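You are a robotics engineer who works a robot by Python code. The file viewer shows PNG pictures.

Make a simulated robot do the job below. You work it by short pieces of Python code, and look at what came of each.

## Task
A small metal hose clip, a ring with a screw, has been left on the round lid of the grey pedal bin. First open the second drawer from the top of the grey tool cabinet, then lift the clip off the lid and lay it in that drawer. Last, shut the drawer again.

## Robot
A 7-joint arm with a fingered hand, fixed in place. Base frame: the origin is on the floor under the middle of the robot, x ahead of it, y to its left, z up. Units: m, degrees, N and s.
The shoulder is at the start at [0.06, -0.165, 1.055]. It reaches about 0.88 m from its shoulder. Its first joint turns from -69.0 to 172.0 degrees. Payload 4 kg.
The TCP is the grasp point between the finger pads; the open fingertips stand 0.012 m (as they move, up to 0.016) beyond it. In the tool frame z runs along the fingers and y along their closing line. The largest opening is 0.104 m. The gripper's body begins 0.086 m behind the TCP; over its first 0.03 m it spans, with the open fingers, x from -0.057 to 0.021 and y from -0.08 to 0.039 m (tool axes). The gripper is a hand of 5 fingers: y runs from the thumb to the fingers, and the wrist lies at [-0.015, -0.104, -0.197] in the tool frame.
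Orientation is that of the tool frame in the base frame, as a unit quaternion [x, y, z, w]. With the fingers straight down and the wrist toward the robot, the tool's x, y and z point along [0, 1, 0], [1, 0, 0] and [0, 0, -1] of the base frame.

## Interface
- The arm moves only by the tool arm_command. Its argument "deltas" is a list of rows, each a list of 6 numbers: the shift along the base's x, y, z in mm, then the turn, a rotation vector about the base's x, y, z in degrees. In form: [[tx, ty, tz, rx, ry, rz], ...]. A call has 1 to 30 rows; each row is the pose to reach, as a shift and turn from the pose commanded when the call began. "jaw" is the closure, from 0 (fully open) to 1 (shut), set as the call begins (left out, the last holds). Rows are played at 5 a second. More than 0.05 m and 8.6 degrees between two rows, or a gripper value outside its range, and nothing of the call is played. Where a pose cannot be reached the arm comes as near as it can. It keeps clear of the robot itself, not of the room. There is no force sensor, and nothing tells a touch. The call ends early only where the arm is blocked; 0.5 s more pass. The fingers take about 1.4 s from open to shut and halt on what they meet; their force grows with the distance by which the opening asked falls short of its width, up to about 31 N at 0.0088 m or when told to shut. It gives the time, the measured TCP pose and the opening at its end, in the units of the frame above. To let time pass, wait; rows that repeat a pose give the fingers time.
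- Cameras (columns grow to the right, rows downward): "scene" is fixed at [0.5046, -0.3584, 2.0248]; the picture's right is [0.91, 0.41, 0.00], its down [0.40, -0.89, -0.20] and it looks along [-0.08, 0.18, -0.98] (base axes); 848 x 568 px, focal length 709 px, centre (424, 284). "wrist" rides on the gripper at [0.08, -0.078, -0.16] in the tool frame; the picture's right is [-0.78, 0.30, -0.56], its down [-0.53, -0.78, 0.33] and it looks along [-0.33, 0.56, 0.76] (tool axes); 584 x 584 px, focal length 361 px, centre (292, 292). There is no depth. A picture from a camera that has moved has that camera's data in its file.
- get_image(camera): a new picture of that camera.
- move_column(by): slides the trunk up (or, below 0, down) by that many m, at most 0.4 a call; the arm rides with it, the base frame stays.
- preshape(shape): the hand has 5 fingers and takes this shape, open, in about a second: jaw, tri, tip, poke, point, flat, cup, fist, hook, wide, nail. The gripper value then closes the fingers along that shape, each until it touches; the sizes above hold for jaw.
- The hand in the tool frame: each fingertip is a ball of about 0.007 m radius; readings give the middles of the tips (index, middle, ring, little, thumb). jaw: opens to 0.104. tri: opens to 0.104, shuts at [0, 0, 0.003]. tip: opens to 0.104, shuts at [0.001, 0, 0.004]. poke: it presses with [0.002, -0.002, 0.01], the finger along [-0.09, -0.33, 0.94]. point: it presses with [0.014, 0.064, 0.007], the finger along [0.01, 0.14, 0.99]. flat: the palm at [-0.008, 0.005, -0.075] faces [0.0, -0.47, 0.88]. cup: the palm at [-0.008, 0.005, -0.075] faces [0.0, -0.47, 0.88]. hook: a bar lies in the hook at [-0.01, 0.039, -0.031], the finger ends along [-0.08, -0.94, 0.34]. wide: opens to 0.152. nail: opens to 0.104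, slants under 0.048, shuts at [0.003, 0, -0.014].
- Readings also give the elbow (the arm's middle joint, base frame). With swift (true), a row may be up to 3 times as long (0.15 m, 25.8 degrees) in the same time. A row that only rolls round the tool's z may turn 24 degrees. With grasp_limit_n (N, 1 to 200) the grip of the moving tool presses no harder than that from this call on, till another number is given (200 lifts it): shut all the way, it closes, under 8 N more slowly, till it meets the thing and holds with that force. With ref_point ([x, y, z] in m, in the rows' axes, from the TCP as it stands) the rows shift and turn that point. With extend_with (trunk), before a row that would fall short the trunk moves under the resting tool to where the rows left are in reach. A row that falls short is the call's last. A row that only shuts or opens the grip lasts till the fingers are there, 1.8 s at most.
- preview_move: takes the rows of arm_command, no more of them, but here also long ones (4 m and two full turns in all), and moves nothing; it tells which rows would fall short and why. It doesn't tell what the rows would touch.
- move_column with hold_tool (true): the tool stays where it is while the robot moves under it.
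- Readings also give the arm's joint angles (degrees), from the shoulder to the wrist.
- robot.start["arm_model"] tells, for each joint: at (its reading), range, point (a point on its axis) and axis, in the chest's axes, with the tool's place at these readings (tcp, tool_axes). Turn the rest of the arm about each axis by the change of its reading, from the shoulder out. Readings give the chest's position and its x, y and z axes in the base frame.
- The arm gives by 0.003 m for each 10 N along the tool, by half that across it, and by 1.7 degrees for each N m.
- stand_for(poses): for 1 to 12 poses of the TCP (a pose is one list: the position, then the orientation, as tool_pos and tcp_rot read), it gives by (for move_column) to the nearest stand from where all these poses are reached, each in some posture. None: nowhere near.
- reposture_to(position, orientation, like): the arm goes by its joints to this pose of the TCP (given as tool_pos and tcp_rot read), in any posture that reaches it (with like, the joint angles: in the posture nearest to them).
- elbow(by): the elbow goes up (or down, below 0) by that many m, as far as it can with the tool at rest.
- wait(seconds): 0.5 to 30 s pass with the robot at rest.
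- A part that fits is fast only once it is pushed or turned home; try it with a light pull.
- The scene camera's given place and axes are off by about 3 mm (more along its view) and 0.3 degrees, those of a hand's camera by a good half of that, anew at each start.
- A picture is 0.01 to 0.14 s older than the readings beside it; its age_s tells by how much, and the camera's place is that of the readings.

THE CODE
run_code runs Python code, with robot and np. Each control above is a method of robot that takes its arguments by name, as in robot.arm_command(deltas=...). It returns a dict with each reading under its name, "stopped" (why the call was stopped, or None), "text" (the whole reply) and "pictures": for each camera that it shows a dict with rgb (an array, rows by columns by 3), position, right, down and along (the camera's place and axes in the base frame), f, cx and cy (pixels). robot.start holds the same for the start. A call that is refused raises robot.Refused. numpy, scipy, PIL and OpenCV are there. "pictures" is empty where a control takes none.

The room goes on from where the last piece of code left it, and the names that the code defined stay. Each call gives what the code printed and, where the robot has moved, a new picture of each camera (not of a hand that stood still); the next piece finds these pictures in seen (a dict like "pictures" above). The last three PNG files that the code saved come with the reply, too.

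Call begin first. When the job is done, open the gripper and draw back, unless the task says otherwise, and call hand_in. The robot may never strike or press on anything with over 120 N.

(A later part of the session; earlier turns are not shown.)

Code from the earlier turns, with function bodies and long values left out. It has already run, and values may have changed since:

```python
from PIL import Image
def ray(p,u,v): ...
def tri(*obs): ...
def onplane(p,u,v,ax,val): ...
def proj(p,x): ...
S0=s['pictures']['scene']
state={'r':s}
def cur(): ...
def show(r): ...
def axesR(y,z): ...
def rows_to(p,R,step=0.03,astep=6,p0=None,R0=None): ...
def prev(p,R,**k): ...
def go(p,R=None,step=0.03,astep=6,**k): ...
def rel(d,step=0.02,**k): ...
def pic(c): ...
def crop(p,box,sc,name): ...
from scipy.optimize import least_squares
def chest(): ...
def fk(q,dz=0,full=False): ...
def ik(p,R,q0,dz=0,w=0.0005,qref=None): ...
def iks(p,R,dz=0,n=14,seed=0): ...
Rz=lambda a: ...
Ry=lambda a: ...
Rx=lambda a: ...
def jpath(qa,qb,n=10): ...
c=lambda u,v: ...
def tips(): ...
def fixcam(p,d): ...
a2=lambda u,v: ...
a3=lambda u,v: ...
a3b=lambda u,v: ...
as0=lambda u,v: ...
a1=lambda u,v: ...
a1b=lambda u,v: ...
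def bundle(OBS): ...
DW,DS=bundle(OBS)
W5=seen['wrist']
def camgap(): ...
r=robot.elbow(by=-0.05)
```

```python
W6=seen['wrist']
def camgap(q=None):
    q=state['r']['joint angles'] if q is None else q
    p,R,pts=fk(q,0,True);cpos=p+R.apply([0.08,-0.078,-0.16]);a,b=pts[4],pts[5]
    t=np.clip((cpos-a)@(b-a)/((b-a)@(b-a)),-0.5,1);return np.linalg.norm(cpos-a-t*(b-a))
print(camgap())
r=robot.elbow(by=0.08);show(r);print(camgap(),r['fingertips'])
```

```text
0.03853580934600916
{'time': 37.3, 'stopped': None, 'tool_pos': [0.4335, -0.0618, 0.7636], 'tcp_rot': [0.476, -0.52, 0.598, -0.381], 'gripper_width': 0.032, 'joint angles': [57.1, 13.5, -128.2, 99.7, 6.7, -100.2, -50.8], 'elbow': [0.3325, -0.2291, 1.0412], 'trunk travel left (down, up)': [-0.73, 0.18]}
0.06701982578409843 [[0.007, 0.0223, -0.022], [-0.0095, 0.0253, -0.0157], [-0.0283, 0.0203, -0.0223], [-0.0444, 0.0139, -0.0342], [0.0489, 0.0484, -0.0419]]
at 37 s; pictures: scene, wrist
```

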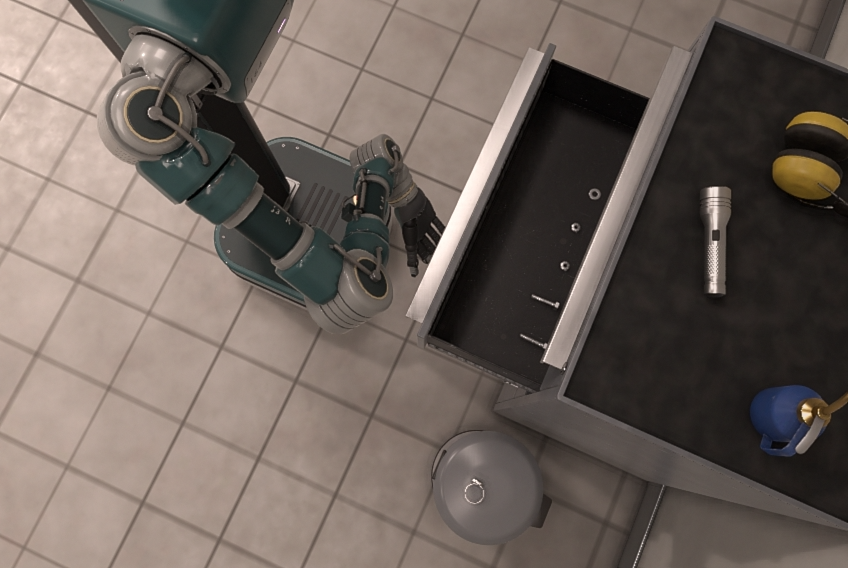

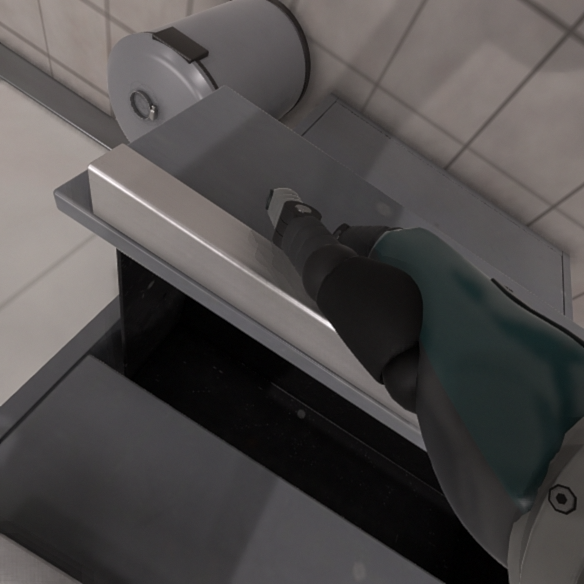

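```python
for i in range(3):
    p0,_=cur();f0=np.array(state['r']['fingertips'])
    rel([-0.015,0,0],step=0.004);p1,_=cur();f1=np.array(state['r']['fingertips'])
    print(p1-p0,np.abs(f1-f0).max(),camgap())
    if p1[0]-p0[0]>-0.012 or np.abs(f1-f0).max()>0.003: break
```

```text
{'time': 38.4, 'stopped': None, 'tool_pos': [0.419, -0.0603, 0.7641], 'tcp_rot': [0.475, -0.521, 0.598, -0.382], 'gripper_width': 0.0319, 'joint angles': [56.0, 13.3, -128.6, 101.0, 6.0, -102.3, -49.8], 'elbow': [0.3305, -0.2277, 1.0366], 'trunk travel left (down, up)': [-0.73, 0.18]}
[-0.0145  0.0015  0.0005] 0.0020999999999999994 0.0669059297507238
{'time': 39.7, 'stopped': None, 'tool_pos': [0.4031, -0.0611, 0.7628], 'tcp_rot': [0.476, -0.52, 0.598, -0.382], 'gripper_width': 0.032, 'joint angles': [54.9, 13.1, -129.2, 102.4, 5.3, -104.4, -49.1], 'elbow': [0.3268, -0.2237, 1.0302], 'trunk travel left (down, up)': [-0.73, 0.18]}
[-0.0159 -0.0008 -0.0013] 0.0013000000000000008 0.06655145376788905
{'time': 40.8, 'stopped': None, 'tool_pos': [0.3899, -0.0596, 0.7628], 'tcp_rot': [0.475, -0.52, 0.599, -0.382], 'gripper_width': 0.032, 'joint angles': [54.2, 12.5, -130.4, 103.2, 5.3, -106.1, -47.5], 'elbow': [0.3217, -0.2243, 1.0276], 'trunk travel left (down, up)': [-0.73, 0.18]}
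[-0.0132  0.0015  0.    ] 0.0015000000000000013 0.06767334906933273
at 41 s; pictures: scene, wrist
```

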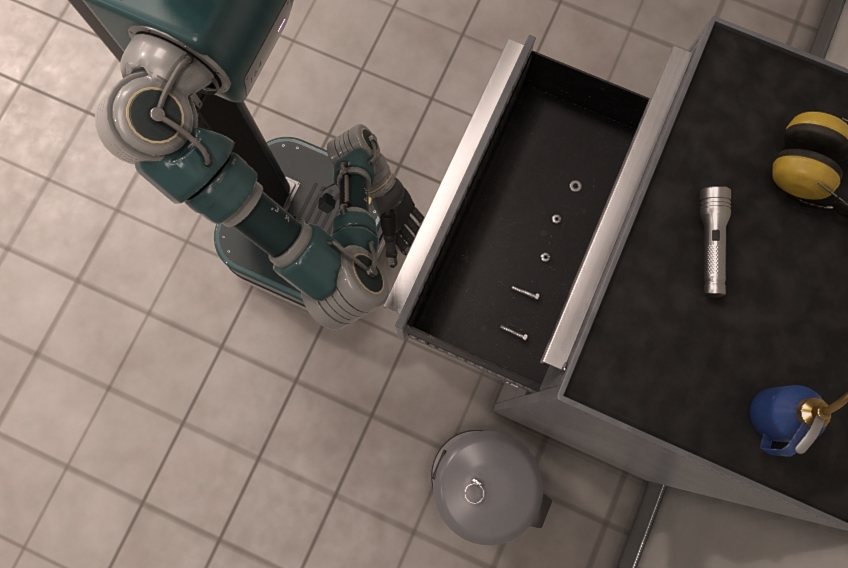

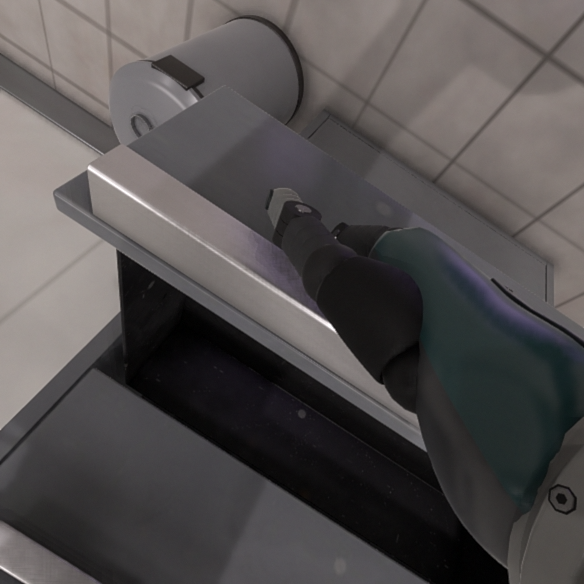

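```python
P_open=cur()[0].copy()
rel([0.002,0,0],step=0.002)
rel([0,0,-0.03],step=0.005);print(tips())
rows=[[-10,-10,0,0,0,0],[-20,-20,0,0,0,0],[-32,-35,0,0,0,0],[-42,-55,0,0,0,0]]+[[-42,-55-30*i,0,0,0,0] for i in range(1,8)]
print(robot.preview_move(deltas=rows)['text'])
```

```text
{'time': 41.5, 'stopped': None, 'tool_pos': [0.3904, -0.0593, 0.7631], 'tcp_rot': [0.477, -0.52, 0.597, -0.382], 'gripper_width': 0.032, 'joint angles': [54.3, 12.6, -130.2, 103.3, 5.4, -105.9, -47.8], 'elbow': [0.3271, -0.224, 1.0303], 'trunk travel left (down, up)': [-0.73, 0.18]}
{'time': 43.0, 'stopped': None, 'tool_pos': [0.3887, -0.06, 0.7343], 'tcp_rot': [0.478, -0.522, 0.596, -0.379], 'gripper_width': 0.032, 'joint angles': [49.5, 13.1, -128.0, 97.5, 1.7, -102.5, -49.9], 'elbow': [0.3065, -0.2281, 1.0077], 'trunk travel left (down, up)': [-0.73, 0.18]}
[[ 0.3638 -0.0651  0.7126]
 [ 0.3748 -0.0511  0.7078]
 [ 0.3734 -0.0307  0.7094]
 [ 0.3651 -0.0089  0.7139]
 [ 0.3335 -0.1037  0.6952]]
every row is in reach
fingertips at the last pose, as now bent (base frame): [[0.323, -0.332, 0.713], [0.333, -0.316, 0.707], [0.332, -0.297, 0.709], [0.324, -0.275, 0.713], [0.292, -0.37, 0.695]]
at 43 s; pictures: scene, wrist
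```

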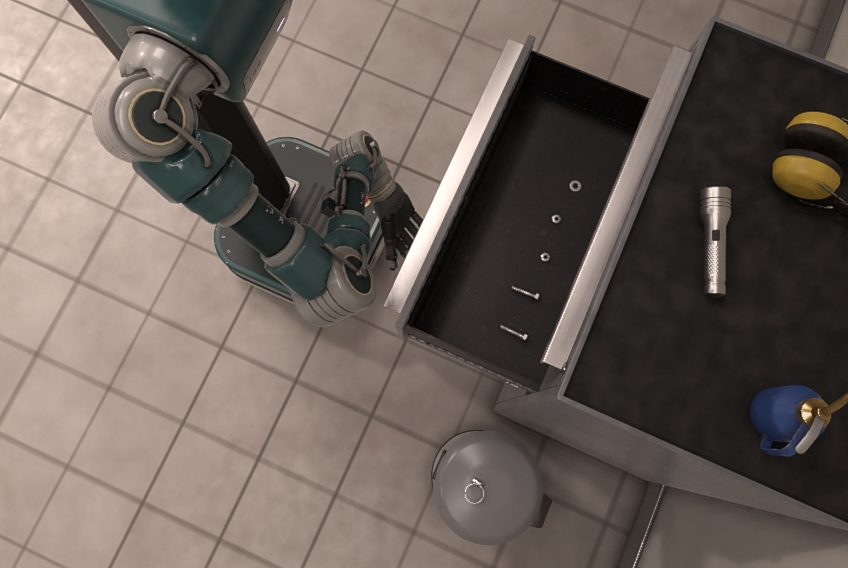

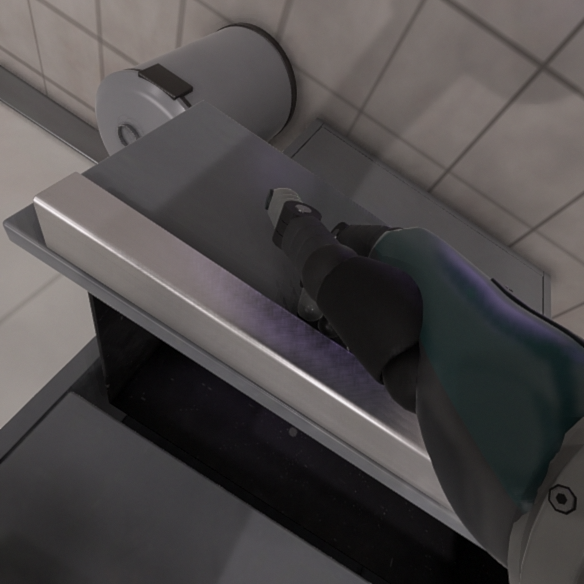

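```python
rows=[[-10,-10,0,0,0,0],[-20,-20,0,0,0,1],[-32,-35,0,0,0,3],[-42,-55,0,0,0,6]]+[[-42,-55-30*i,0,0,0,6+3*i] for i in range(1,11)]
print(robot.preview_move(deltas=rows)['text'])
r=robot.arm_command(deltas=rows);show(r);print(camgap())
```

```text
every row is in reach
fingertips at the last pose, as now bent (base frame): [[0.331, -0.435, 0.713], [0.33, -0.417, 0.707], [0.318, -0.401, 0.709], [0.298, -0.389, 0.713], [0.328, -0.484, 0.695]]
{'time': 46.2, 'stopped': None, 'tool_pos': [0.3458, -0.4172, 0.7333], 'tcp_rot': [0.616, -0.349, 0.45, -0.544], 'gripper_width': 0.032, 'joint angles': [38.8, 76.4, -121.9, 88.9, -87.6, -45.6, -25.0], 'elbow': [0.1132, -0.4935, 1.1513], 'trunk travel left (down, up)': [-0.73, 0.18]}
0.10537792218326845
at 46 s; pictures: scene, wrist
```

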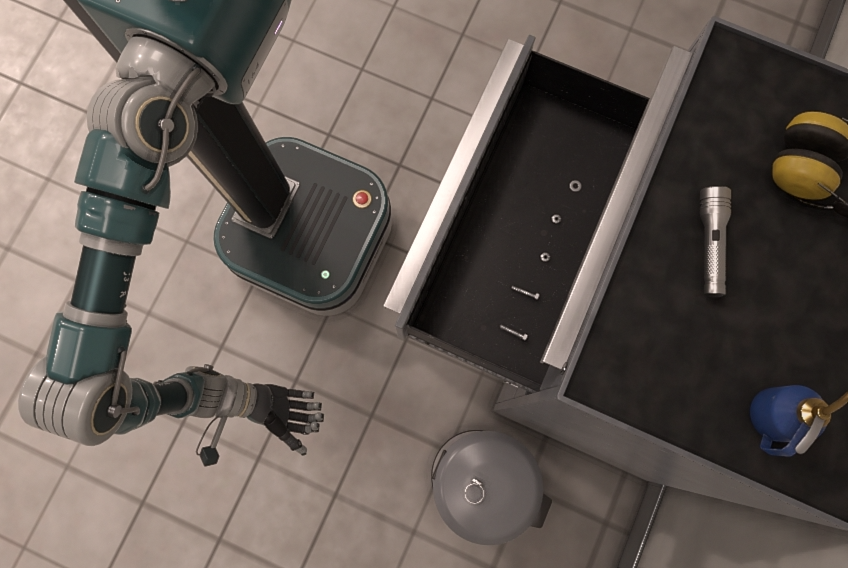

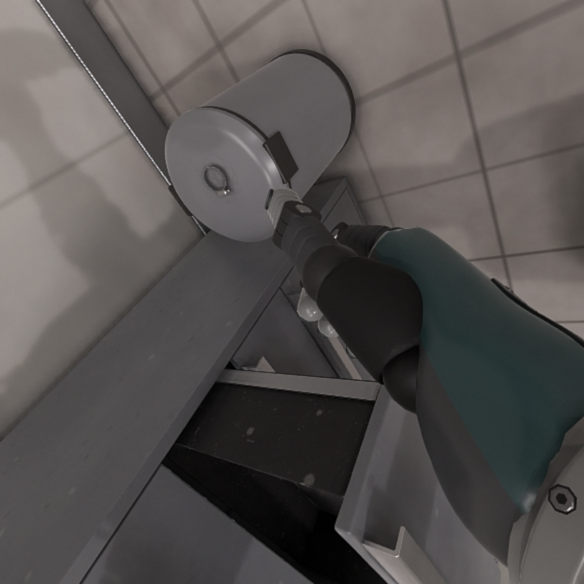

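```python
W7=seen['wrist'];S7=seen['scene']
F=lambda p:fixcam(p,DS if p['f']>500 else DW)
crop(W7,(190,150,250,210),14,'a.png')
print(tri((F(W7),215.5,177.5),(F(S0),474.5,493.5),(F(W5),142.5,79.5),(F(W6),143,103)))
Rdown=axesR([1,0,0],[0,0,-1])
for dz in (-0.45,-0.55):
  for yaw in (0,15):
    print(dz,yaw);o=iks([0.675,-0.445,0.40],Rz(yaw)*Rdown,dz,n=12)
```

```text
(array([ 0.6728, -0.445 ,  0.3916]), [0.0025, 0.002, 0.001, 0.0031])
-0.45 0
47 [ 43.  31.   0.  49.  35. -61. -23.] elbow [ 0.27 -0.34  0.58] wrist [ 0.57 -0.46  0.6 ]
47 [ 50.  45. -40.  49.  63. -49. -10.] elbow [ 0.26 -0.4   0.63] wrist [ 0.57 -0.46  0.6 ]
46 [ 45.  23.  19.  49.  20. -65. -32.] elbow [ 0.29 -0.31  0.57] wrist [ 0.57 -0.46  0.6 ]
29 [ 79.   6. 109.  49. -55. -53. -75.] elbow [ 0.39 -0.22  0.71] wrist [ 0.57 -0.46  0.6 ]
8 [  44.   24.   15.   49. -156.   65.  150.] elbow [ 0.29 -0.31  0.58] wrist [ 0.57 -0.46  0.6 ]
1 [  82.   50. -117.   49.  -65.   25.  171.] elbow [ 0.29 -0.42  0.74] wrist [ 0.57 -0.46  0.6 ]
1 [ 92.  16. 146.  49. -88. -36. -84.] elbow [ 0.38 -0.28  0.78] wrist [ 0.57 -0.46  0.6 ]
1 [  92.   44. -146.   49.  -26.   18.  151.] elbow [ 0.31 -0.4   0.78] wrist [ 0.57 -0.46  0.6 ]
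-0.45 15
36 [ 49.  27.  14.  38.  33. -67. -49.] elbow [ 0.3  -0.33  0.6 ] wrist [ 0.58 -0.49  0.6 ]
36 [ 49.  34.  -6.  38.  50. -62. -44.] elbow [ 0.29 -0.36  0.61] wrist [ 0.58 -0.49  0.6 ]
36 [ 54.  43. -40.  38.  78. -52. -38.] elbow [ 0.28 -0.39  0.64] wrist [ 0.58 -0.49  0.6 ]
35 [ 77.  12. 109.  38. -55. -61. -84.] elbow [ 0.38 -0.26  0.7 ] wrist [ 0.58 -0.49  0.6 ]
28 [  49.   31.    1.   38. -136.   64.  135.] elbow [ 0.29 -0.35  0.61] wrist [ 0.58 -0.49  0.6 ]
3 [  88.   42. -144.   38.   -4.   31.  119.] elbow [ 0.32 -0.39  0.76] wrist [ 0.58 -0.49  0.6 ]
1 [ 88.  21. 146.  38. -92. -47. -89.] elbow [ 0.37 -0.3   0.76] wrist [ 0.58 -0.49  0.6 ]
-0.55 0
55 [ 56.  51. -40.  59.  62. -60.  -4.] elbow [ 0.25 -0.42  0.57] wrist [ 0.57 -0.46  0.6 ]
42 [ 48.  36.  -5.  59.  38. -73. -15.] elbow [ 0.28 -0.37  0.51] wrist [ 0.57 -0.46  0.6 ]
36 [ 50.  23.  20.  59.  17. -79. -28.] elbow [ 0.31 -0.31  0.5 ] wrist [ 0.57 -0.46  0.6 ]
26 [ 91.   3. 109.  59. -64. -59. -75.] elbow [ 0.4  -0.2   0.68] wrist [ 0.57 -0.46  0.6 ]
8 [  48.   27.   12.   59. -156.   78.  156.] elbow [ 0.3  -0.33  0.5 ] wrist [ 0.57 -0.46  0.6 ]
4 [106.  14. 143.  59. -96. -39. -79.] elbow [ 0.38 -0.26  0.76] wrist [ 0.57 -0.46  0.6 ]
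2 [  49.   42.  -17.   59. -132.   68.  170.] elbow [ 0.26 -0.39  0.53] wrist [ 0.57 -0.46  0.6 ]
1 [ 107.   50. -144.   59.  -50.   26.  171.] elbow [ 0.28 -0.42  0.73] wrist [ 0.57 -0.46  0.6 ]
1 [ 107.   49. -146.   59.  -48.   26.  170.] elbow [ 0.28 -0.42  0.74] wrist [ 0.57 -0.46  0.6 ]
-0.55 15
48 [ 60.  50. -42.  50.  76. -62. -27.] elbow [ 0.26 -0.42  0.58] wrist [ 0.58 -0.49  0.6 ]
48 [ 73.  55. -73.  50.  96. -52. -27.] elbow [ 0.26 -0.44  0.62] wrist [ 0.58 -0.49  0.6 ]
41 [ 52.  38.  -8.  50.  50. -74. -34.] elbow [ 0.28 -0.38  0.53] wrist [ 0.58 -0.49  0.6 ]
37 [ 52.  32.   5.  50.  38. -78. -39.] elbow [ 0.3  -0.35  0.52] wrist [ 0.58 -0.49  0.6 ]
31 [ 89.   8. 108.  50. -63. -68. -84.] elbow [ 0.39 -0.24  0.67] wrist [ 0.58 -0.49  0.6 ]
28 [  52.   36.   -3.   50. -134.   75.  144.] elbow [ 0.29 -0.37  0.53] wrist [ 0.58 -0.49  0.6 ]
20 [  57.   47.  -34.   50. -109.   64.  152.] elbow [ 0.27 -0.41  0.57] wrist [ 0.58 -0.49  0.6 ]
4 [ 103.   48. -143.   50.  -25.   34.  135.] elbow [ 0.29 -0.42  0.72] wrist [ 0.58 -0.49  0.6 ]
1 [ 104.   19.  146.   50. -103.  -49.  -87.] elbow [ 0.37 -0.29  0.74] wrist [ 0.58 -0.49  0.6 ]
at 46 s; pictures: a.png
```

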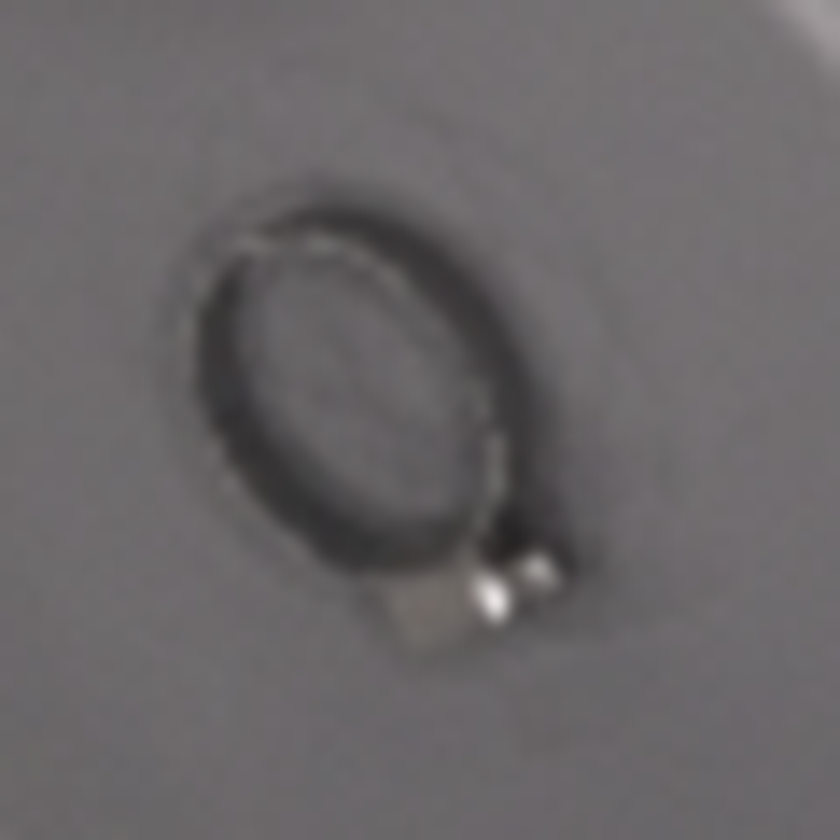

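```python
qc=np.array(state['r']['joint angles'])
pt=np.array([0.58,-0.48,1.02])
q,e=ik(pt,Rdown,[60,60,-60,70,75,-50,0]);print(q,e)
jpath(qc,q)
```

```text
[ 59.8426  74.522  -53.89    80.5784  78.8408 -58.6284   3.6729] 3.5100101440793405e-06
0.0 [ 0.345 -0.416  0.734] cam [ 0.22 -0.53  0.83] el [ 0.11 -0.5   1.15] wr [ 0.15 -0.46  0.83]
0.1 [ 0.413 -0.475  0.771] cam [ 0.25 -0.55  0.83] el [ 0.12 -0.5   1.15] wr [ 0.2  -0.46  0.85]
0.2 [ 0.458 -0.532  0.81 ] cam [ 0.27 -0.56  0.84] el [ 0.12 -0.49  1.15] wr [ 0.26 -0.45  0.87]
0.3 [ 0.483 -0.582  0.844] cam [ 0.29 -0.55  0.85] el [ 0.13 -0.49  1.16] wr [ 0.3  -0.46  0.89]
0.4 [ 0.494 -0.619  0.869] cam [ 0.32 -0.54  0.86] el [ 0.13 -0.49  1.16] wr [ 0.35 -0.46  0.93]
0.5 [ 0.498 -0.638  0.885] cam [ 0.35 -0.51  0.88] el [ 0.14 -0.49  1.16] wr [ 0.39 -0.46  0.97]
0.6 [ 0.503 -0.638  0.895] cam [ 0.39 -0.48  0.91] el [ 0.14 -0.49  1.17] wr [ 0.42 -0.47  1.01]
0.7 [ 0.514 -0.619  0.906] cam [ 0.43 -0.45  0.96] el [ 0.15 -0.49  1.17] wr [ 0.45 -0.47  1.06]
0.8 [ 0.533 -0.582  0.926] cam [ 0.46 -0.43  1.02] el [ 0.15 -0.49  1.18] wr [ 0.46 -0.48  1.11]
0.9 [ 0.557 -0.534  0.962] cam [ 0.49 -0.41  1.09] el [ 0.15 -0.49  1.18] wr [ 0.47 -0.49  1.16]
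1.0 [ 0.58 -0.48  1.02] cam [ 0.5  -0.4   1.18] el [ 0.16 -0.49  1.19] wr [ 0.48 -0.49  1.22]
at 46 s; pictures: none, as the robot has not moved
```

```python
print('wall',onplane(F(S0),617,565,2,0))
r=robot.reposture_to(position=list(map(float,pt)),orientation=list(map(float,Rdown.as_quat())),like=list(map(float,q)));show(r)
r=robot.preshape(shape='tri');show(r);print(r['fingertips'])
```

```text
wall [ 1.1402 -0.4771  0.    ]
{'time': 50.6, 'stopped': None, 'tool_pos': [0.5797, -0.4795, 1.0197], 'tcp_rot': [0.708, 0.707, 0.0, 0.0], 'gripper_width': 0.032, 'joint angles': [58.1, 75.0, -52.4, 81.5, 78.5, -58.2, 4.0], 'elbow': [0.1526, -0.4879, 1.1933], 'trunk travel left (down, up)': [-0.73, 0.18]}
{'time': 51.5, 'stopped': None, 'tool_pos': [0.5796, -0.4796, 1.0196], 'tcp_rot': [0.707, 0.707, 0.0, 0.0], 'gripper_width': 0.0958, 'joint angles': [58.1, 75.0, -52.4, 81.5, 78.5, -58.3, 3.9], 'elbow': [0.1526, -0.4879, 1.1933], 'trunk travel left (down, up)': [-0.73, 0.18]}
[[0.0092, 0.058, 0.0032], [-0.0097, 0.0579, 0.0042], [-0.0251, -0.0059, -0.0513], [-0.0365, -0.0074, -0.0593], [0.0055, -0.0555, 0.0029]]
at 52 s; pictures: scene, wrist
```

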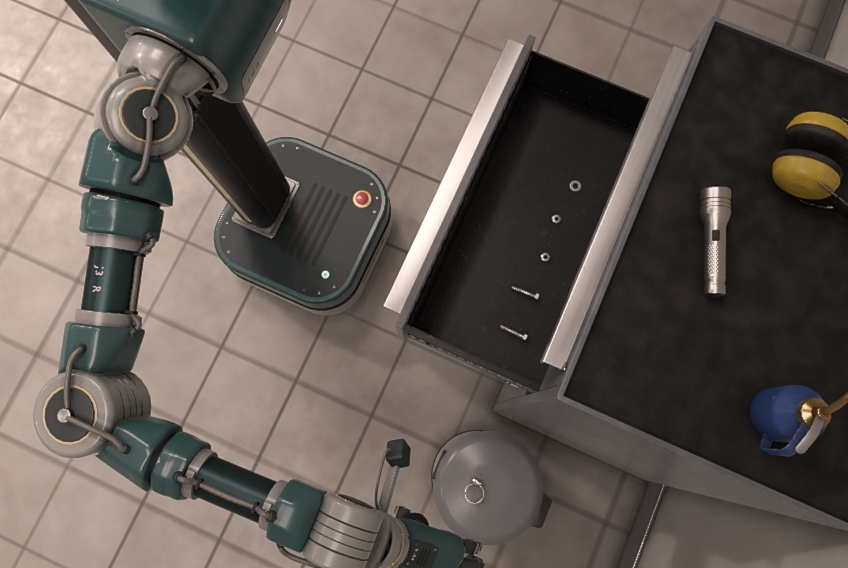

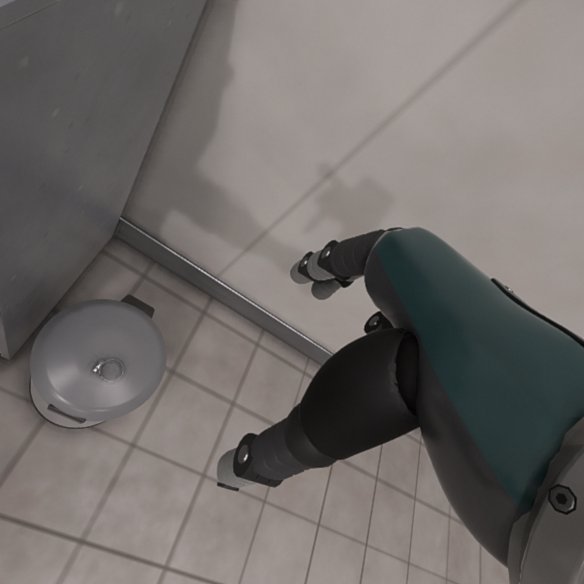

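```python
r=robot.move_column(by=-0.3);show(r)
for j in (0.3,0.4,0.5,0.6,0.7,0.35):
    r=robot.arm_command(deltas=[[0]*6]*2,jaw=j);state['r']=r;print(j,r['gripper_width'],[r['fingertips'][i] for i in (0,1,4)])
```

```text
{'time': 58.4, 'stopped': None, 'tool_pos': [0.5801, -0.4797, 0.7204], 'tcp_rot': [0.707, 0.707, 0.0, 0.0], 'gripper_width': 0.0961, 'joint angles': [57.4, 74.8, -51.1, 81.2, 78.4, -58.7, 3.6], 'elbow': [0.1541, -0.4899, 0.8939], 'trunk travel left (down, up)': [-0.43, 0.48]}
0.3 0.0732 [[0.0094, 0.0434, 0.0041], [-0.0086, 0.0436, 0.0036], [0.0002, -0.0436, 0.0025]]
0.4 0.0618 [[0.0088, 0.0374, 0.0045], [-0.0089, 0.0382, 0.0045], [-0.0002, -0.0379, 0.0035]]
0.5 0.05 [[0.0092, 0.0325, 0.0042], [-0.0089, 0.0334, 0.0042], [0.0003, -0.0339, 0.0034]]
0.6 0.0423 [[0.0082, 0.0281, 0.004], [-0.0086, 0.0278, 0.0041], [-0.0006, -0.0295, 0.0037]]
0.7 0.0299 [[0.0095, 0.0228, 0.004], [-0.0089, 0.0231, 0.0032], [-0.0001, -0.0234, 0.0029]]
0.35 0.0667 [[0.0093, 0.0406, 0.004], [-0.0085, 0.0411, 0.0042], [-0.0002, -0.0409, 0.0032]]
at 65 s; pictures: scene, wrist
```

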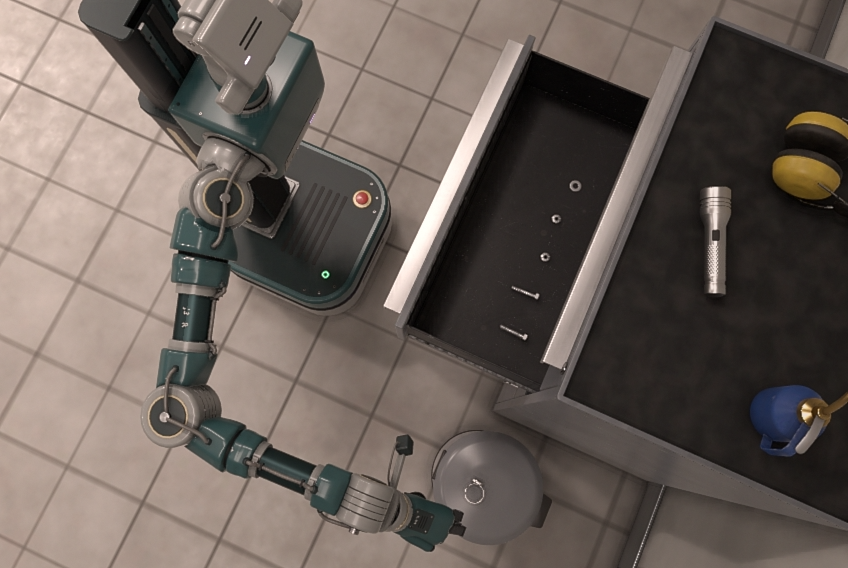

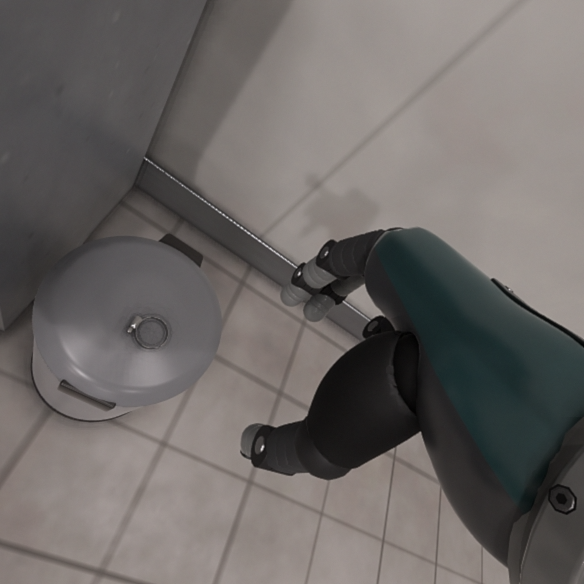

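```python
W8=seen['wrist']
r=robot.move_column(by=-0.22);show(r)
W9=pic('wrist')
go([0.665,-0.47,0.47],Rdown,step=0.015)
W10=pic('wrist')
for n,W in (('a',W9),('b',W10)):
    u,v=proj(F(W),[0.673,-0.445,0.392]);print(u,v);u,v=int(u),int(v)
    crop(W,(u-60,v-60,u+60,v+60),8,n+'.png');print(u-60,v-60)
```

```text
{'time': 68.8, 'stopped': None, 'tool_pos': [0.5798, -0.4786, 0.5005], 'tcp_rot': [0.707, 0.707, 0.001, 0.0], 'gripper_width': 0.0667, 'joint angles': [57.6, 74.9, -51.4, 81.2, 78.5, -58.6, 3.6], 'elbow': [0.1531, -0.4901, 0.6723], 'trunk travel left (down, up)': [-0.21, 0.7]}
{'time': 70.9, 'stopped': None, 'tool_pos': [0.6655, -0.4705, 0.4693], 'tcp_rot': [0.707, 0.707, 0.0, 0.0], 'gripper_width': 0.0667, 'joint angles': [64.2, 57.3, -52.0, 59.1, 72.7, -59.1, -4.6], 'elbow': [0.2417, -0.4419, 0.6403], 'trunk travel left (down, up)': [-0.21, 0.7]}
221.5602715846411 274.3389773003549
161 214
202.68154595453188 355.88477923573157
142 295
at 71 s; pictures: scene, wrist, a.png, b.png
```

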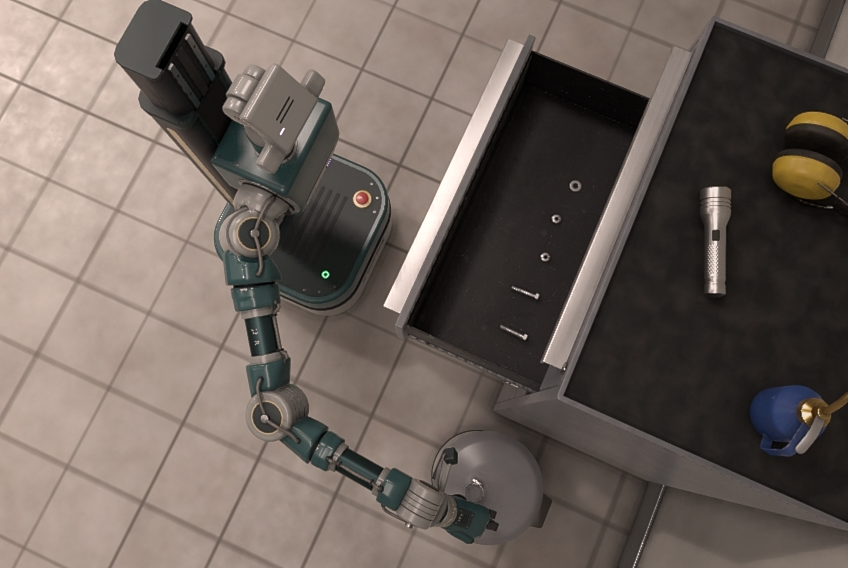

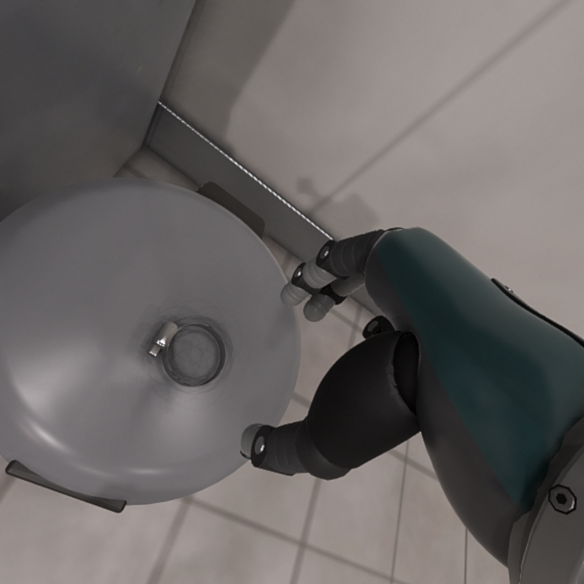

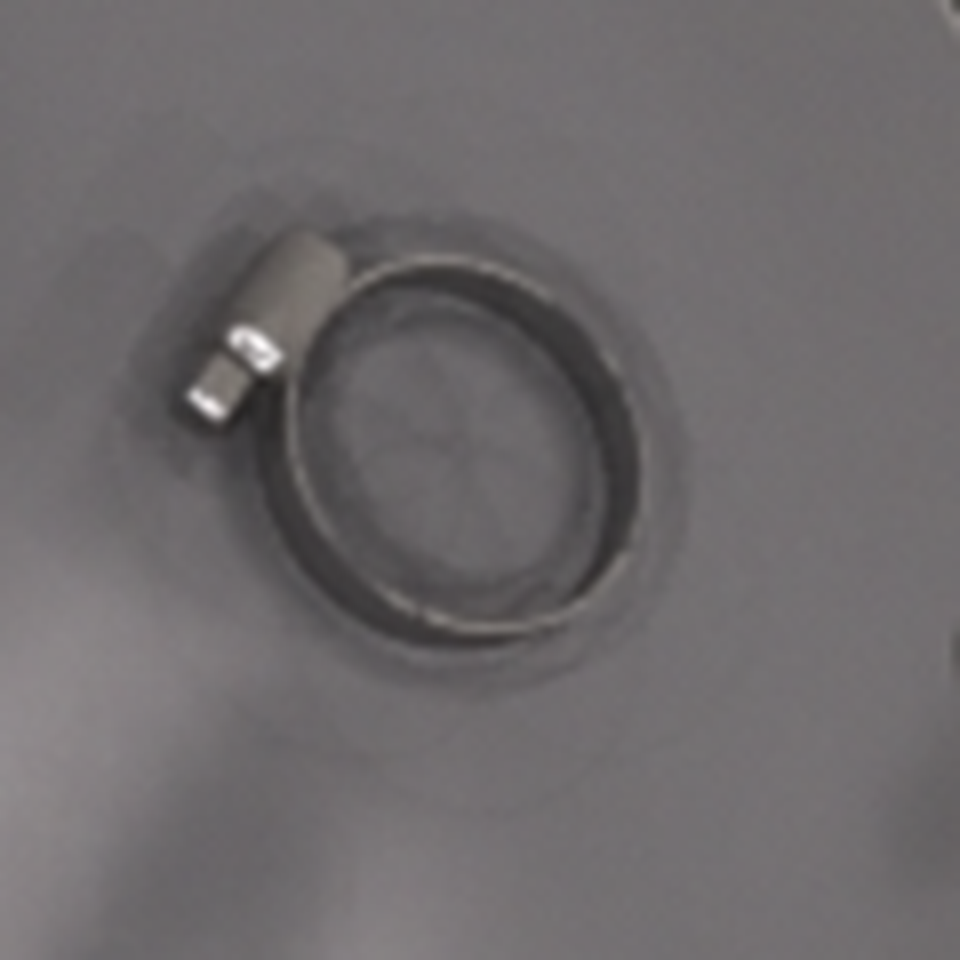

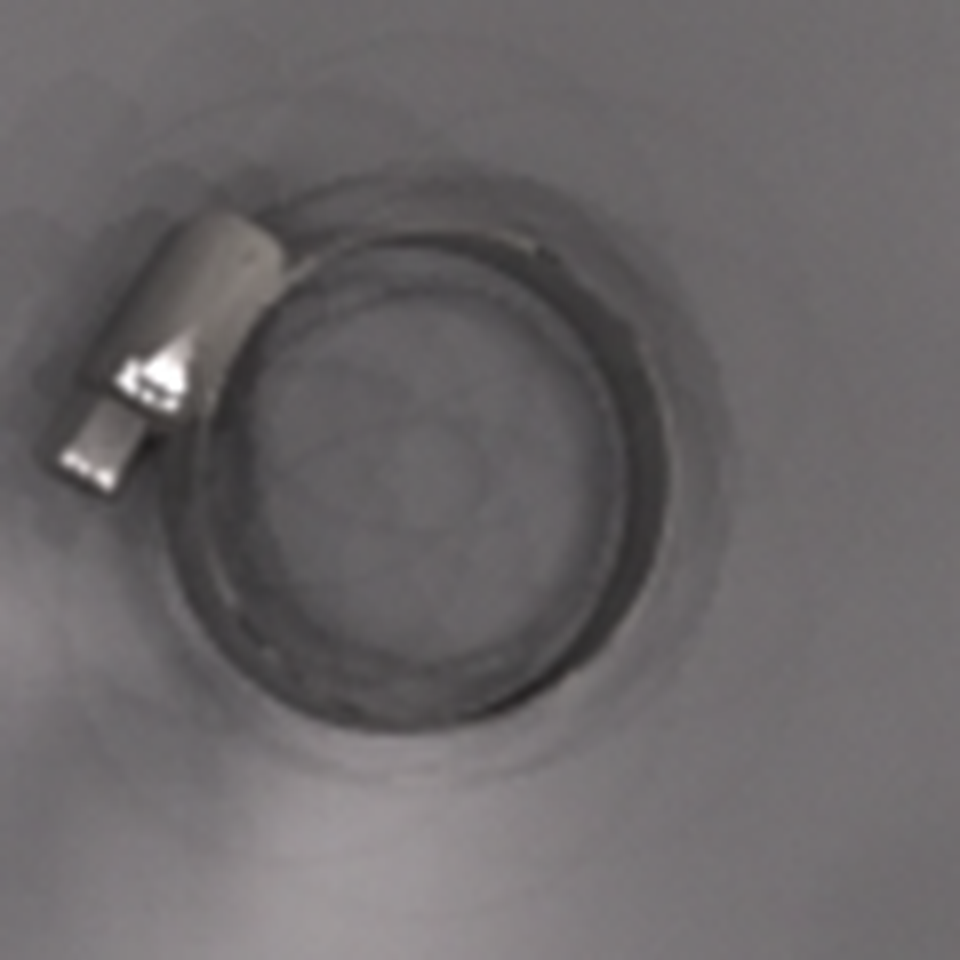

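```python
b9=lambda u,v:(W9,161+u/8,214+v/8);b10=lambda u,v:(W10,142+u/8,295+v/8);b7=lambda u,v:(W7,190+u/14,150+v/14)
top=[b9(*x) for x in [(440,260),(540,298),(612,365),(642,470),(622,557),(545,625),(480,631),(400,603),(325,515),(292,420),(345,292)]]+[b10(*x) for x in [(430,228),(530,243),(640,350),(672,470),(640,600),(580,672),(270,655),(225,590),(203,420),(295,275)]]
bot=[b9(*x) for x in [(258,440),(290,545),(370,628),(450,648),(430,288),(540,345),(603,450),(600,550)]]+[b10(*x) for x in [(163,480),(190,600),(280,700),(400,733),(420,246),(560,310),(625,470),(600,610)]]
top7=[b7(*x) for x in [(250,240),(320,245),(395,275),(480,395),(495,470),(188,320),(225,465)]]
def ringfit(top,bot,Ff=F,tilt=False):
    def f(x):
        c=x[:3];n=np.array([x[5],x[6],1.]) if tilt else np.array([0,0,1.]);n/=np.linalg.norm(n);res=[]
        for L,h in ((top,0),(bot,x[4])):
            cc=c-n*h
            for p,u,v in L:
                o,d=ray(Ff(p),u,v);X=o+d*((cc-o)@n)/(d@n);res.append((np.linalg.norm(X-cc)-x[3])*1000)
        return np.r_[res,x[5:]*1e-3]
    r=least_squares(f,[0.673,-0.44,0.39,0.022,0.009,0,0],x_scale=0.001);print(r.x,np.sqrt(np.mean(r.fun**2)));return r.x
ringfit(top,bot);ringfit(top,bot,tilt=True);ringfit(top+top7,bot);ringfit(top,bot,lambda p:p)
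print('screw tip',tri((F(W9),161+207/8,214+403/8),(F(W10),142+88/8,295+470/8)))
print('housing end',tri((F(W9),161+322/8,214+240/8),(F(W10),142+252/8,295+222/8)))
```

```text
[ 0.6686 -0.4388  0.4043  0.0202  0.0078  0.      0.    ] 0.7370319347781241
[ 0.668  -0.4391  0.4049  0.0201  0.0079 -0.0501 -0.0934] 0.5377347998307793
[ 0.6718 -0.4406  0.3991  0.0209  0.0091  0.      0.    ] 1.5300483759785846
[ 0.6685 -0.4425  0.4044  0.0202  0.0078  0.      0.    ] 0.6896811536250059
screw tip (array([ 0.6549, -0.4143,  0.4048]), [0.0004, 0.0004])
housing end (array([ 0.6775, -0.4154,  0.4067]), [0.0004, 0.0004])
at 71 s; pictures: none, as the robot has not moved
```

```python
V=[]
robot.wait(seconds=0.6);V.append(pic('wrist'))
for P in ([0.70,-0.45,0.47],[0.66,-0.53,0.46],[0.58,-0.50,0.45]):
    go(P,Rdown,step=0.015);state['r']=robot.wait(seconds=0.7);V.append(pic('wrist'))
OFF=[]
sheet=Image.new('RGB',(1440,1440))
for i,W in enumerate(V):
    u,v=proj(F(W),[0.669,-0.436,0.40]);u,v=int(u)-60,int(v)-60;OFF.append((u,v))
    sheet.paste(Image.fromarray(W['rgb']).crop((u,v,u+120,v+120)).resize((720,720),Image.LANCZOS),(720*(i%2),720*(i//2)))
    print(W['position'],W['along'])
sheet.save('a.png');print(OFF,W10['position'],W10['along'])
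```

```text
{'time': 72.5, 'stopped': None, 'tool_pos': [0.7001, -0.4498, 0.4704], 'tcp_rot': [0.707, 0.707, 0.0, 0.0], 'gripper_width': 0.0667, 'joint angles': [68.1, 50.3, -52.7, 51.2, 69.9, -59.4, -5.9], 'elbow': [0.2755, -0.4151, 0.6426], 'trunk travel left (down, up)': [-0.21, 0.7]}
{'time': 75.0, 'stopped': None, 'tool_pos': [0.6598, -0.5299, 0.4597], 'tcp_rot': [0.708, 0.707, 0.0, 0.0], 'gripper_width': 0.0667, 'joint angles': [66.8, 56.0, -51.7, 45.2, 78.8, -58.2, -18.7], 'elbow': [0.2523, -0.4397, 0.6496], 'trunk travel left (down, up)': [-0.21, 0.7]}
{'time': 78.0, 'stopped': None, 'tool_pos': [0.5792, -0.4995, 0.4493], 'tcp_rot': [0.708, 0.707, 0.0, 0.0], 'gripper_width': 0.0667, 'joint angles': [51.6, 73.8, -50.8, 76.3, 80.3, -52.4, -1.3], 'elbow': [0.1541, -0.4896, 0.6569], 'trunk travel left (down, up)': [-0.21, 0.7]}
[ 0.5875 -0.3899  0.6291] [ 0.5553 -0.3352 -0.761 ]
[ 0.6231 -0.3683  0.6303] [ 0.5565 -0.3339 -0.7608]
[ 0.5835 -0.4494  0.6205] [ 0.5568 -0.335  -0.7601]
[ 0.5014 -0.4178  0.6114] [ 0.5565 -0.3349 -0.7604]
[(132, 292), (136, 359), (52, 235), (160, 165)] [ 0.5876 -0.3899  0.6293] [ 0.5553 -0.335  -0.7612]
at 79 s; pictures: scene, wrist, a.png
```

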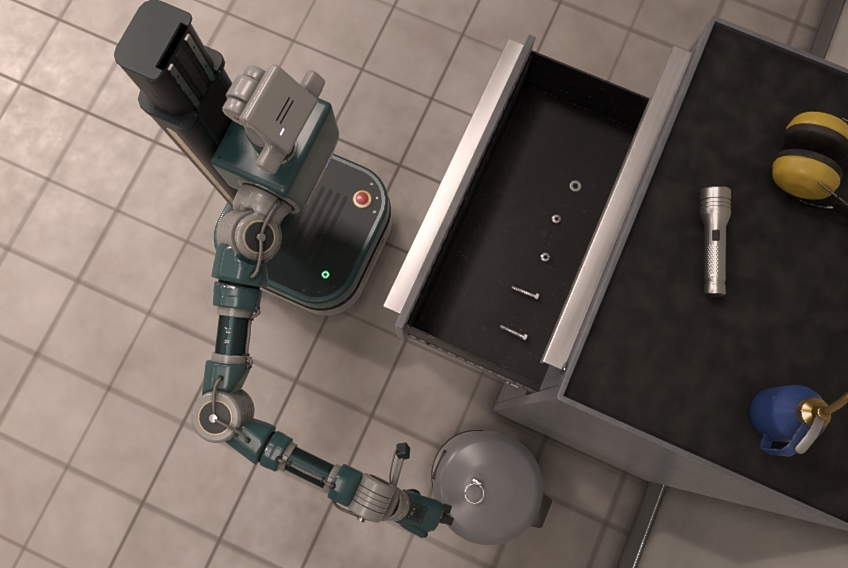

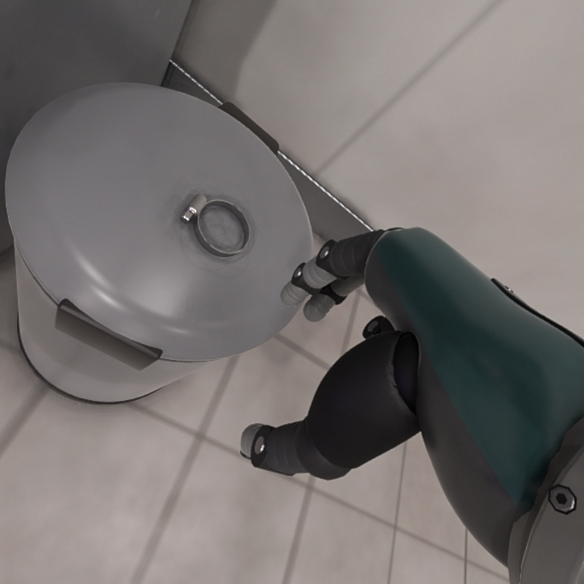

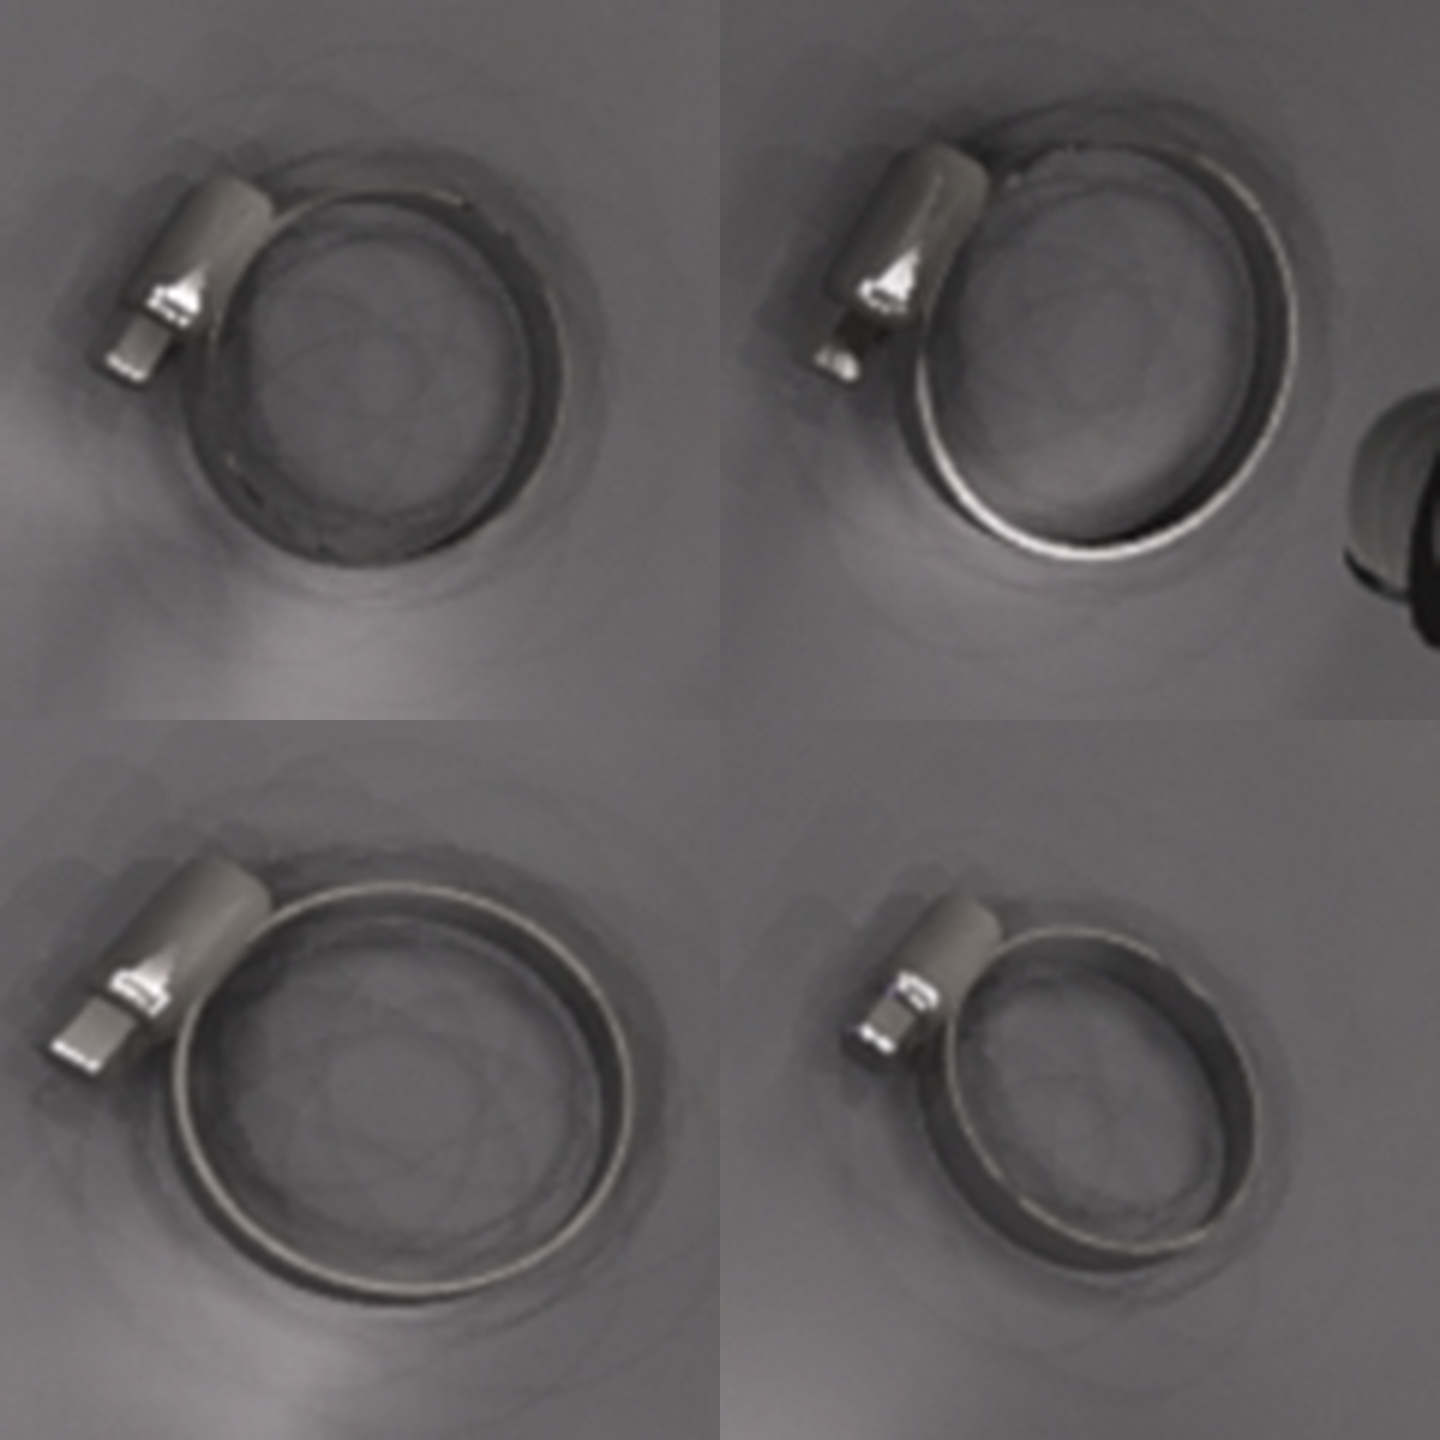

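```python
def vv(i,u,v): return (V[i],OFF[i][0]+(u-720*(i%2))/6,OFF[i][1]+(v-720*(i//2))/6)
t1=[vv(1,*x) for x in [(1200,163),(1265,225),(1293,320),(1270,425),(1200,515),(1100,553),(1020,540),(950,480),(922,385),(1075,148)]]
t2=[vv(2,*x) for x in [(275,917),(380,886),(480,905),(580,975),(628,1085),(595,1200),(510,1270),(410,1289),(300,1255),(215,1180),(181,1085),(205,990)]]
t3=[vv(3,*x) for x in [(1005,947),(1070,930),(1150,950),(1230,1030),(1257,1120),(1235,1205),(1150,1249),(1080,1238),(1020,1195),(965,1105),(951,1030)]]
b3=[vv(3,*x) for x in [(925,1085),(960,1180),(1020,1245),(1100,1273),(1080,968),(1170,1025),(1222,1140)]]
ringfit(t1+t2+t3,b3);ringfit(t1+t2+t3,b3,tilt=True);x=ringfit(top+t1+t2+t3,bot+b3,tilt=True);ringfit(t1+t2+t3,b3,lambda p:p,tilt=True)
for nm,L in (('W9',top[:11]),('W10',top[11:]),('1',t1),('2',t2),('3',t3)):
    P=np.array([onplane(F(p),u,v,2,x[2]) for p,u,v in L])[:,:2]
    r_=least_squares(lambda c:np.linalg.norm(P-c[:2],axis=1)-c[2],[0.67,-0.44,0.02]);print(nm,r_.x,np.round(r_.fun*1000,1))
print('screw tip',tri(*[(F(p),u,v) for p,u,v in [vv(0,126,368),vv(1,836,364),vv(2,76,1057),vv(3,876,1040),b9(207,403)]]))
```

```text
[ 0.6732 -0.4393  0.397   0.0209  0.008   0.      0.    ] 0.678369419961338
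[ 0.673  -0.4396  0.3971  0.0207  0.0086 -0.0599 -0.1006] 0.34699136313289064
[ 0.6716 -0.4398  0.399   0.0206  0.0084 -0.0452 -0.0793] 0.7987372354690973
[ 0.6728 -0.4434  0.3971  0.0207  0.0086 -0.0581 -0.1003] 0.32954887481577305
W9 [ 0.672  -0.4407  0.0207] [ 0.8  0.   0.2 -0.8 -0.6  0.5  0.8  0.6 -0.9 -0.6  0. ]
W10 [ 0.6704 -0.4395  0.0204] [-0.1  0.6  0.1 -0.2 -0.3 -0.   0.4  0.1 -0.3 -0.4]
1 [ 0.6725 -0.4381  0.0205] [ 0.1  0.3  0.1 -0.4 -0.2  0.1  0.3  0.3 -0.4 -0.2]
2 [ 0.6723 -0.44    0.0207] [ 0.2  0.5  0.1 -0.3 -0.3 -0.2  0.3  0.5 -0.1 -0.3 -0.2 -0.3]
3 [ 0.6718 -0.4391  0.021 ] [-0.2  0.5  1.1 -0.1 -1.1 -0.5  0.7  1.1  0.3 -1.1 -0.6]
screw tip (array([ 0.6588, -0.4144,  0.3971]), [0.0016, 0.0011, 0.0002, 0.0006, 0.0011])
at 79 s; pictures: none, as the robot has not moved
```

```python
n=np.array([-0.055,-0.09,1]);n/=np.linalg.norm(n)
Rg=axesR([1,0,0],-n)
C=np.array([0.672,-0.4405,0.398])
go([0.60,-0.48,0.47],Rdown,step=0.015)
go(C+n*0.06,Rg,step=0.015,jaw=0.4)
go(C+n*0.022,Rg,step=0.008);state['r']=robot.wait(seconds=0.6)
W=pic('wrist');print(tips()[[0,1,4]])
from PIL import ImageDraw
def overlay(W,box,sc,name,pts=(),rings=(),Ff=F):
    im=Image.fromarray(W['rgb']).crop(box);im=im.resize((im.width*sc,im.height*sc),Image.LANCZOS);d=ImageDraw.Draw(im)
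    for X in pts:
        u,v=(proj(Ff(W),X)-box[:2])*sc;rr=0.007*W['f']/((X-W['position'])@W['along'])*sc;d.ellipse((u-rr,v-rr,u+rr,v+rr),outline='red')
    for c_,n_,r_ in rings:
        e1=np.cross([0,1,0],n_);e1/=np.linalg.norm(e1);e2=np.cross(n_,e1)
        for a in np.linspace(0,2*np.pi,36):
            u,v=(proj(Ff(W),c_+r_*(np.cos(a)*e1+np.sin(a)*e2))-box[:2])*sc;d.ellipse((u-1.5,v-1.5,u+1.5,v+1.5),fill='lime')
    im.save(name)
overlay(W,(170,260,370,480),5,'a.png',tips()[[0,1,4]],[(C,n,0.0207)])
```

```text
{'time': 79.8, 'stopped': None, 'tool_pos': [0.5988, -0.481, 0.4719], 'tcp_rot': [0.707, 0.707, 0.0, 0.0], 'gripper_width': 0.0667, 'joint angles': [55.7, 70.4, -50.3, 75.9, 76.6, -56.9, 1.3], 'elbow': [0.1726, -0.4816, 0.6514], 'trunk travel left (down, up)': [-0.21, 0.7]}
{'time': 81.5, 'stopped': None, 'tool_pos': [0.6692, -0.4464, 0.4563], 'tcp_rot': [0.707, 0.705, 0.05, -0.012], 'gripper_width': 0.0629, 'joint angles': [60.4, 58.2, -51.1, 62.2, 76.7, -54.2, -1.9], 'elbow': [0.2319, -0.4472, 0.6315], 'trunk travel left (down, up)': [-0.21, 0.7]}
{'time': 83.0, 'stopped': None, 'tool_pos': [0.672, -0.4429, 0.4196], 'tcp_rot': [0.707, 0.705, 0.05, -0.012], 'gripper_width': 0.0629, 'joint angles': [57.2, 56.5, -51.0, 60.2, 76.5, -50.4, -3.0], 'elbow': [0.2364, -0.4386, 0.6173], 'trunk travel left (down, up)': [-0.21, 0.7]}
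[[ 0.7107 -0.4338  0.4174]
 [ 0.7108 -0.4517  0.4156]
 [ 0.6332 -0.4426  0.4142]]
at 84 s; pictures: scene, wrist, a.png
```

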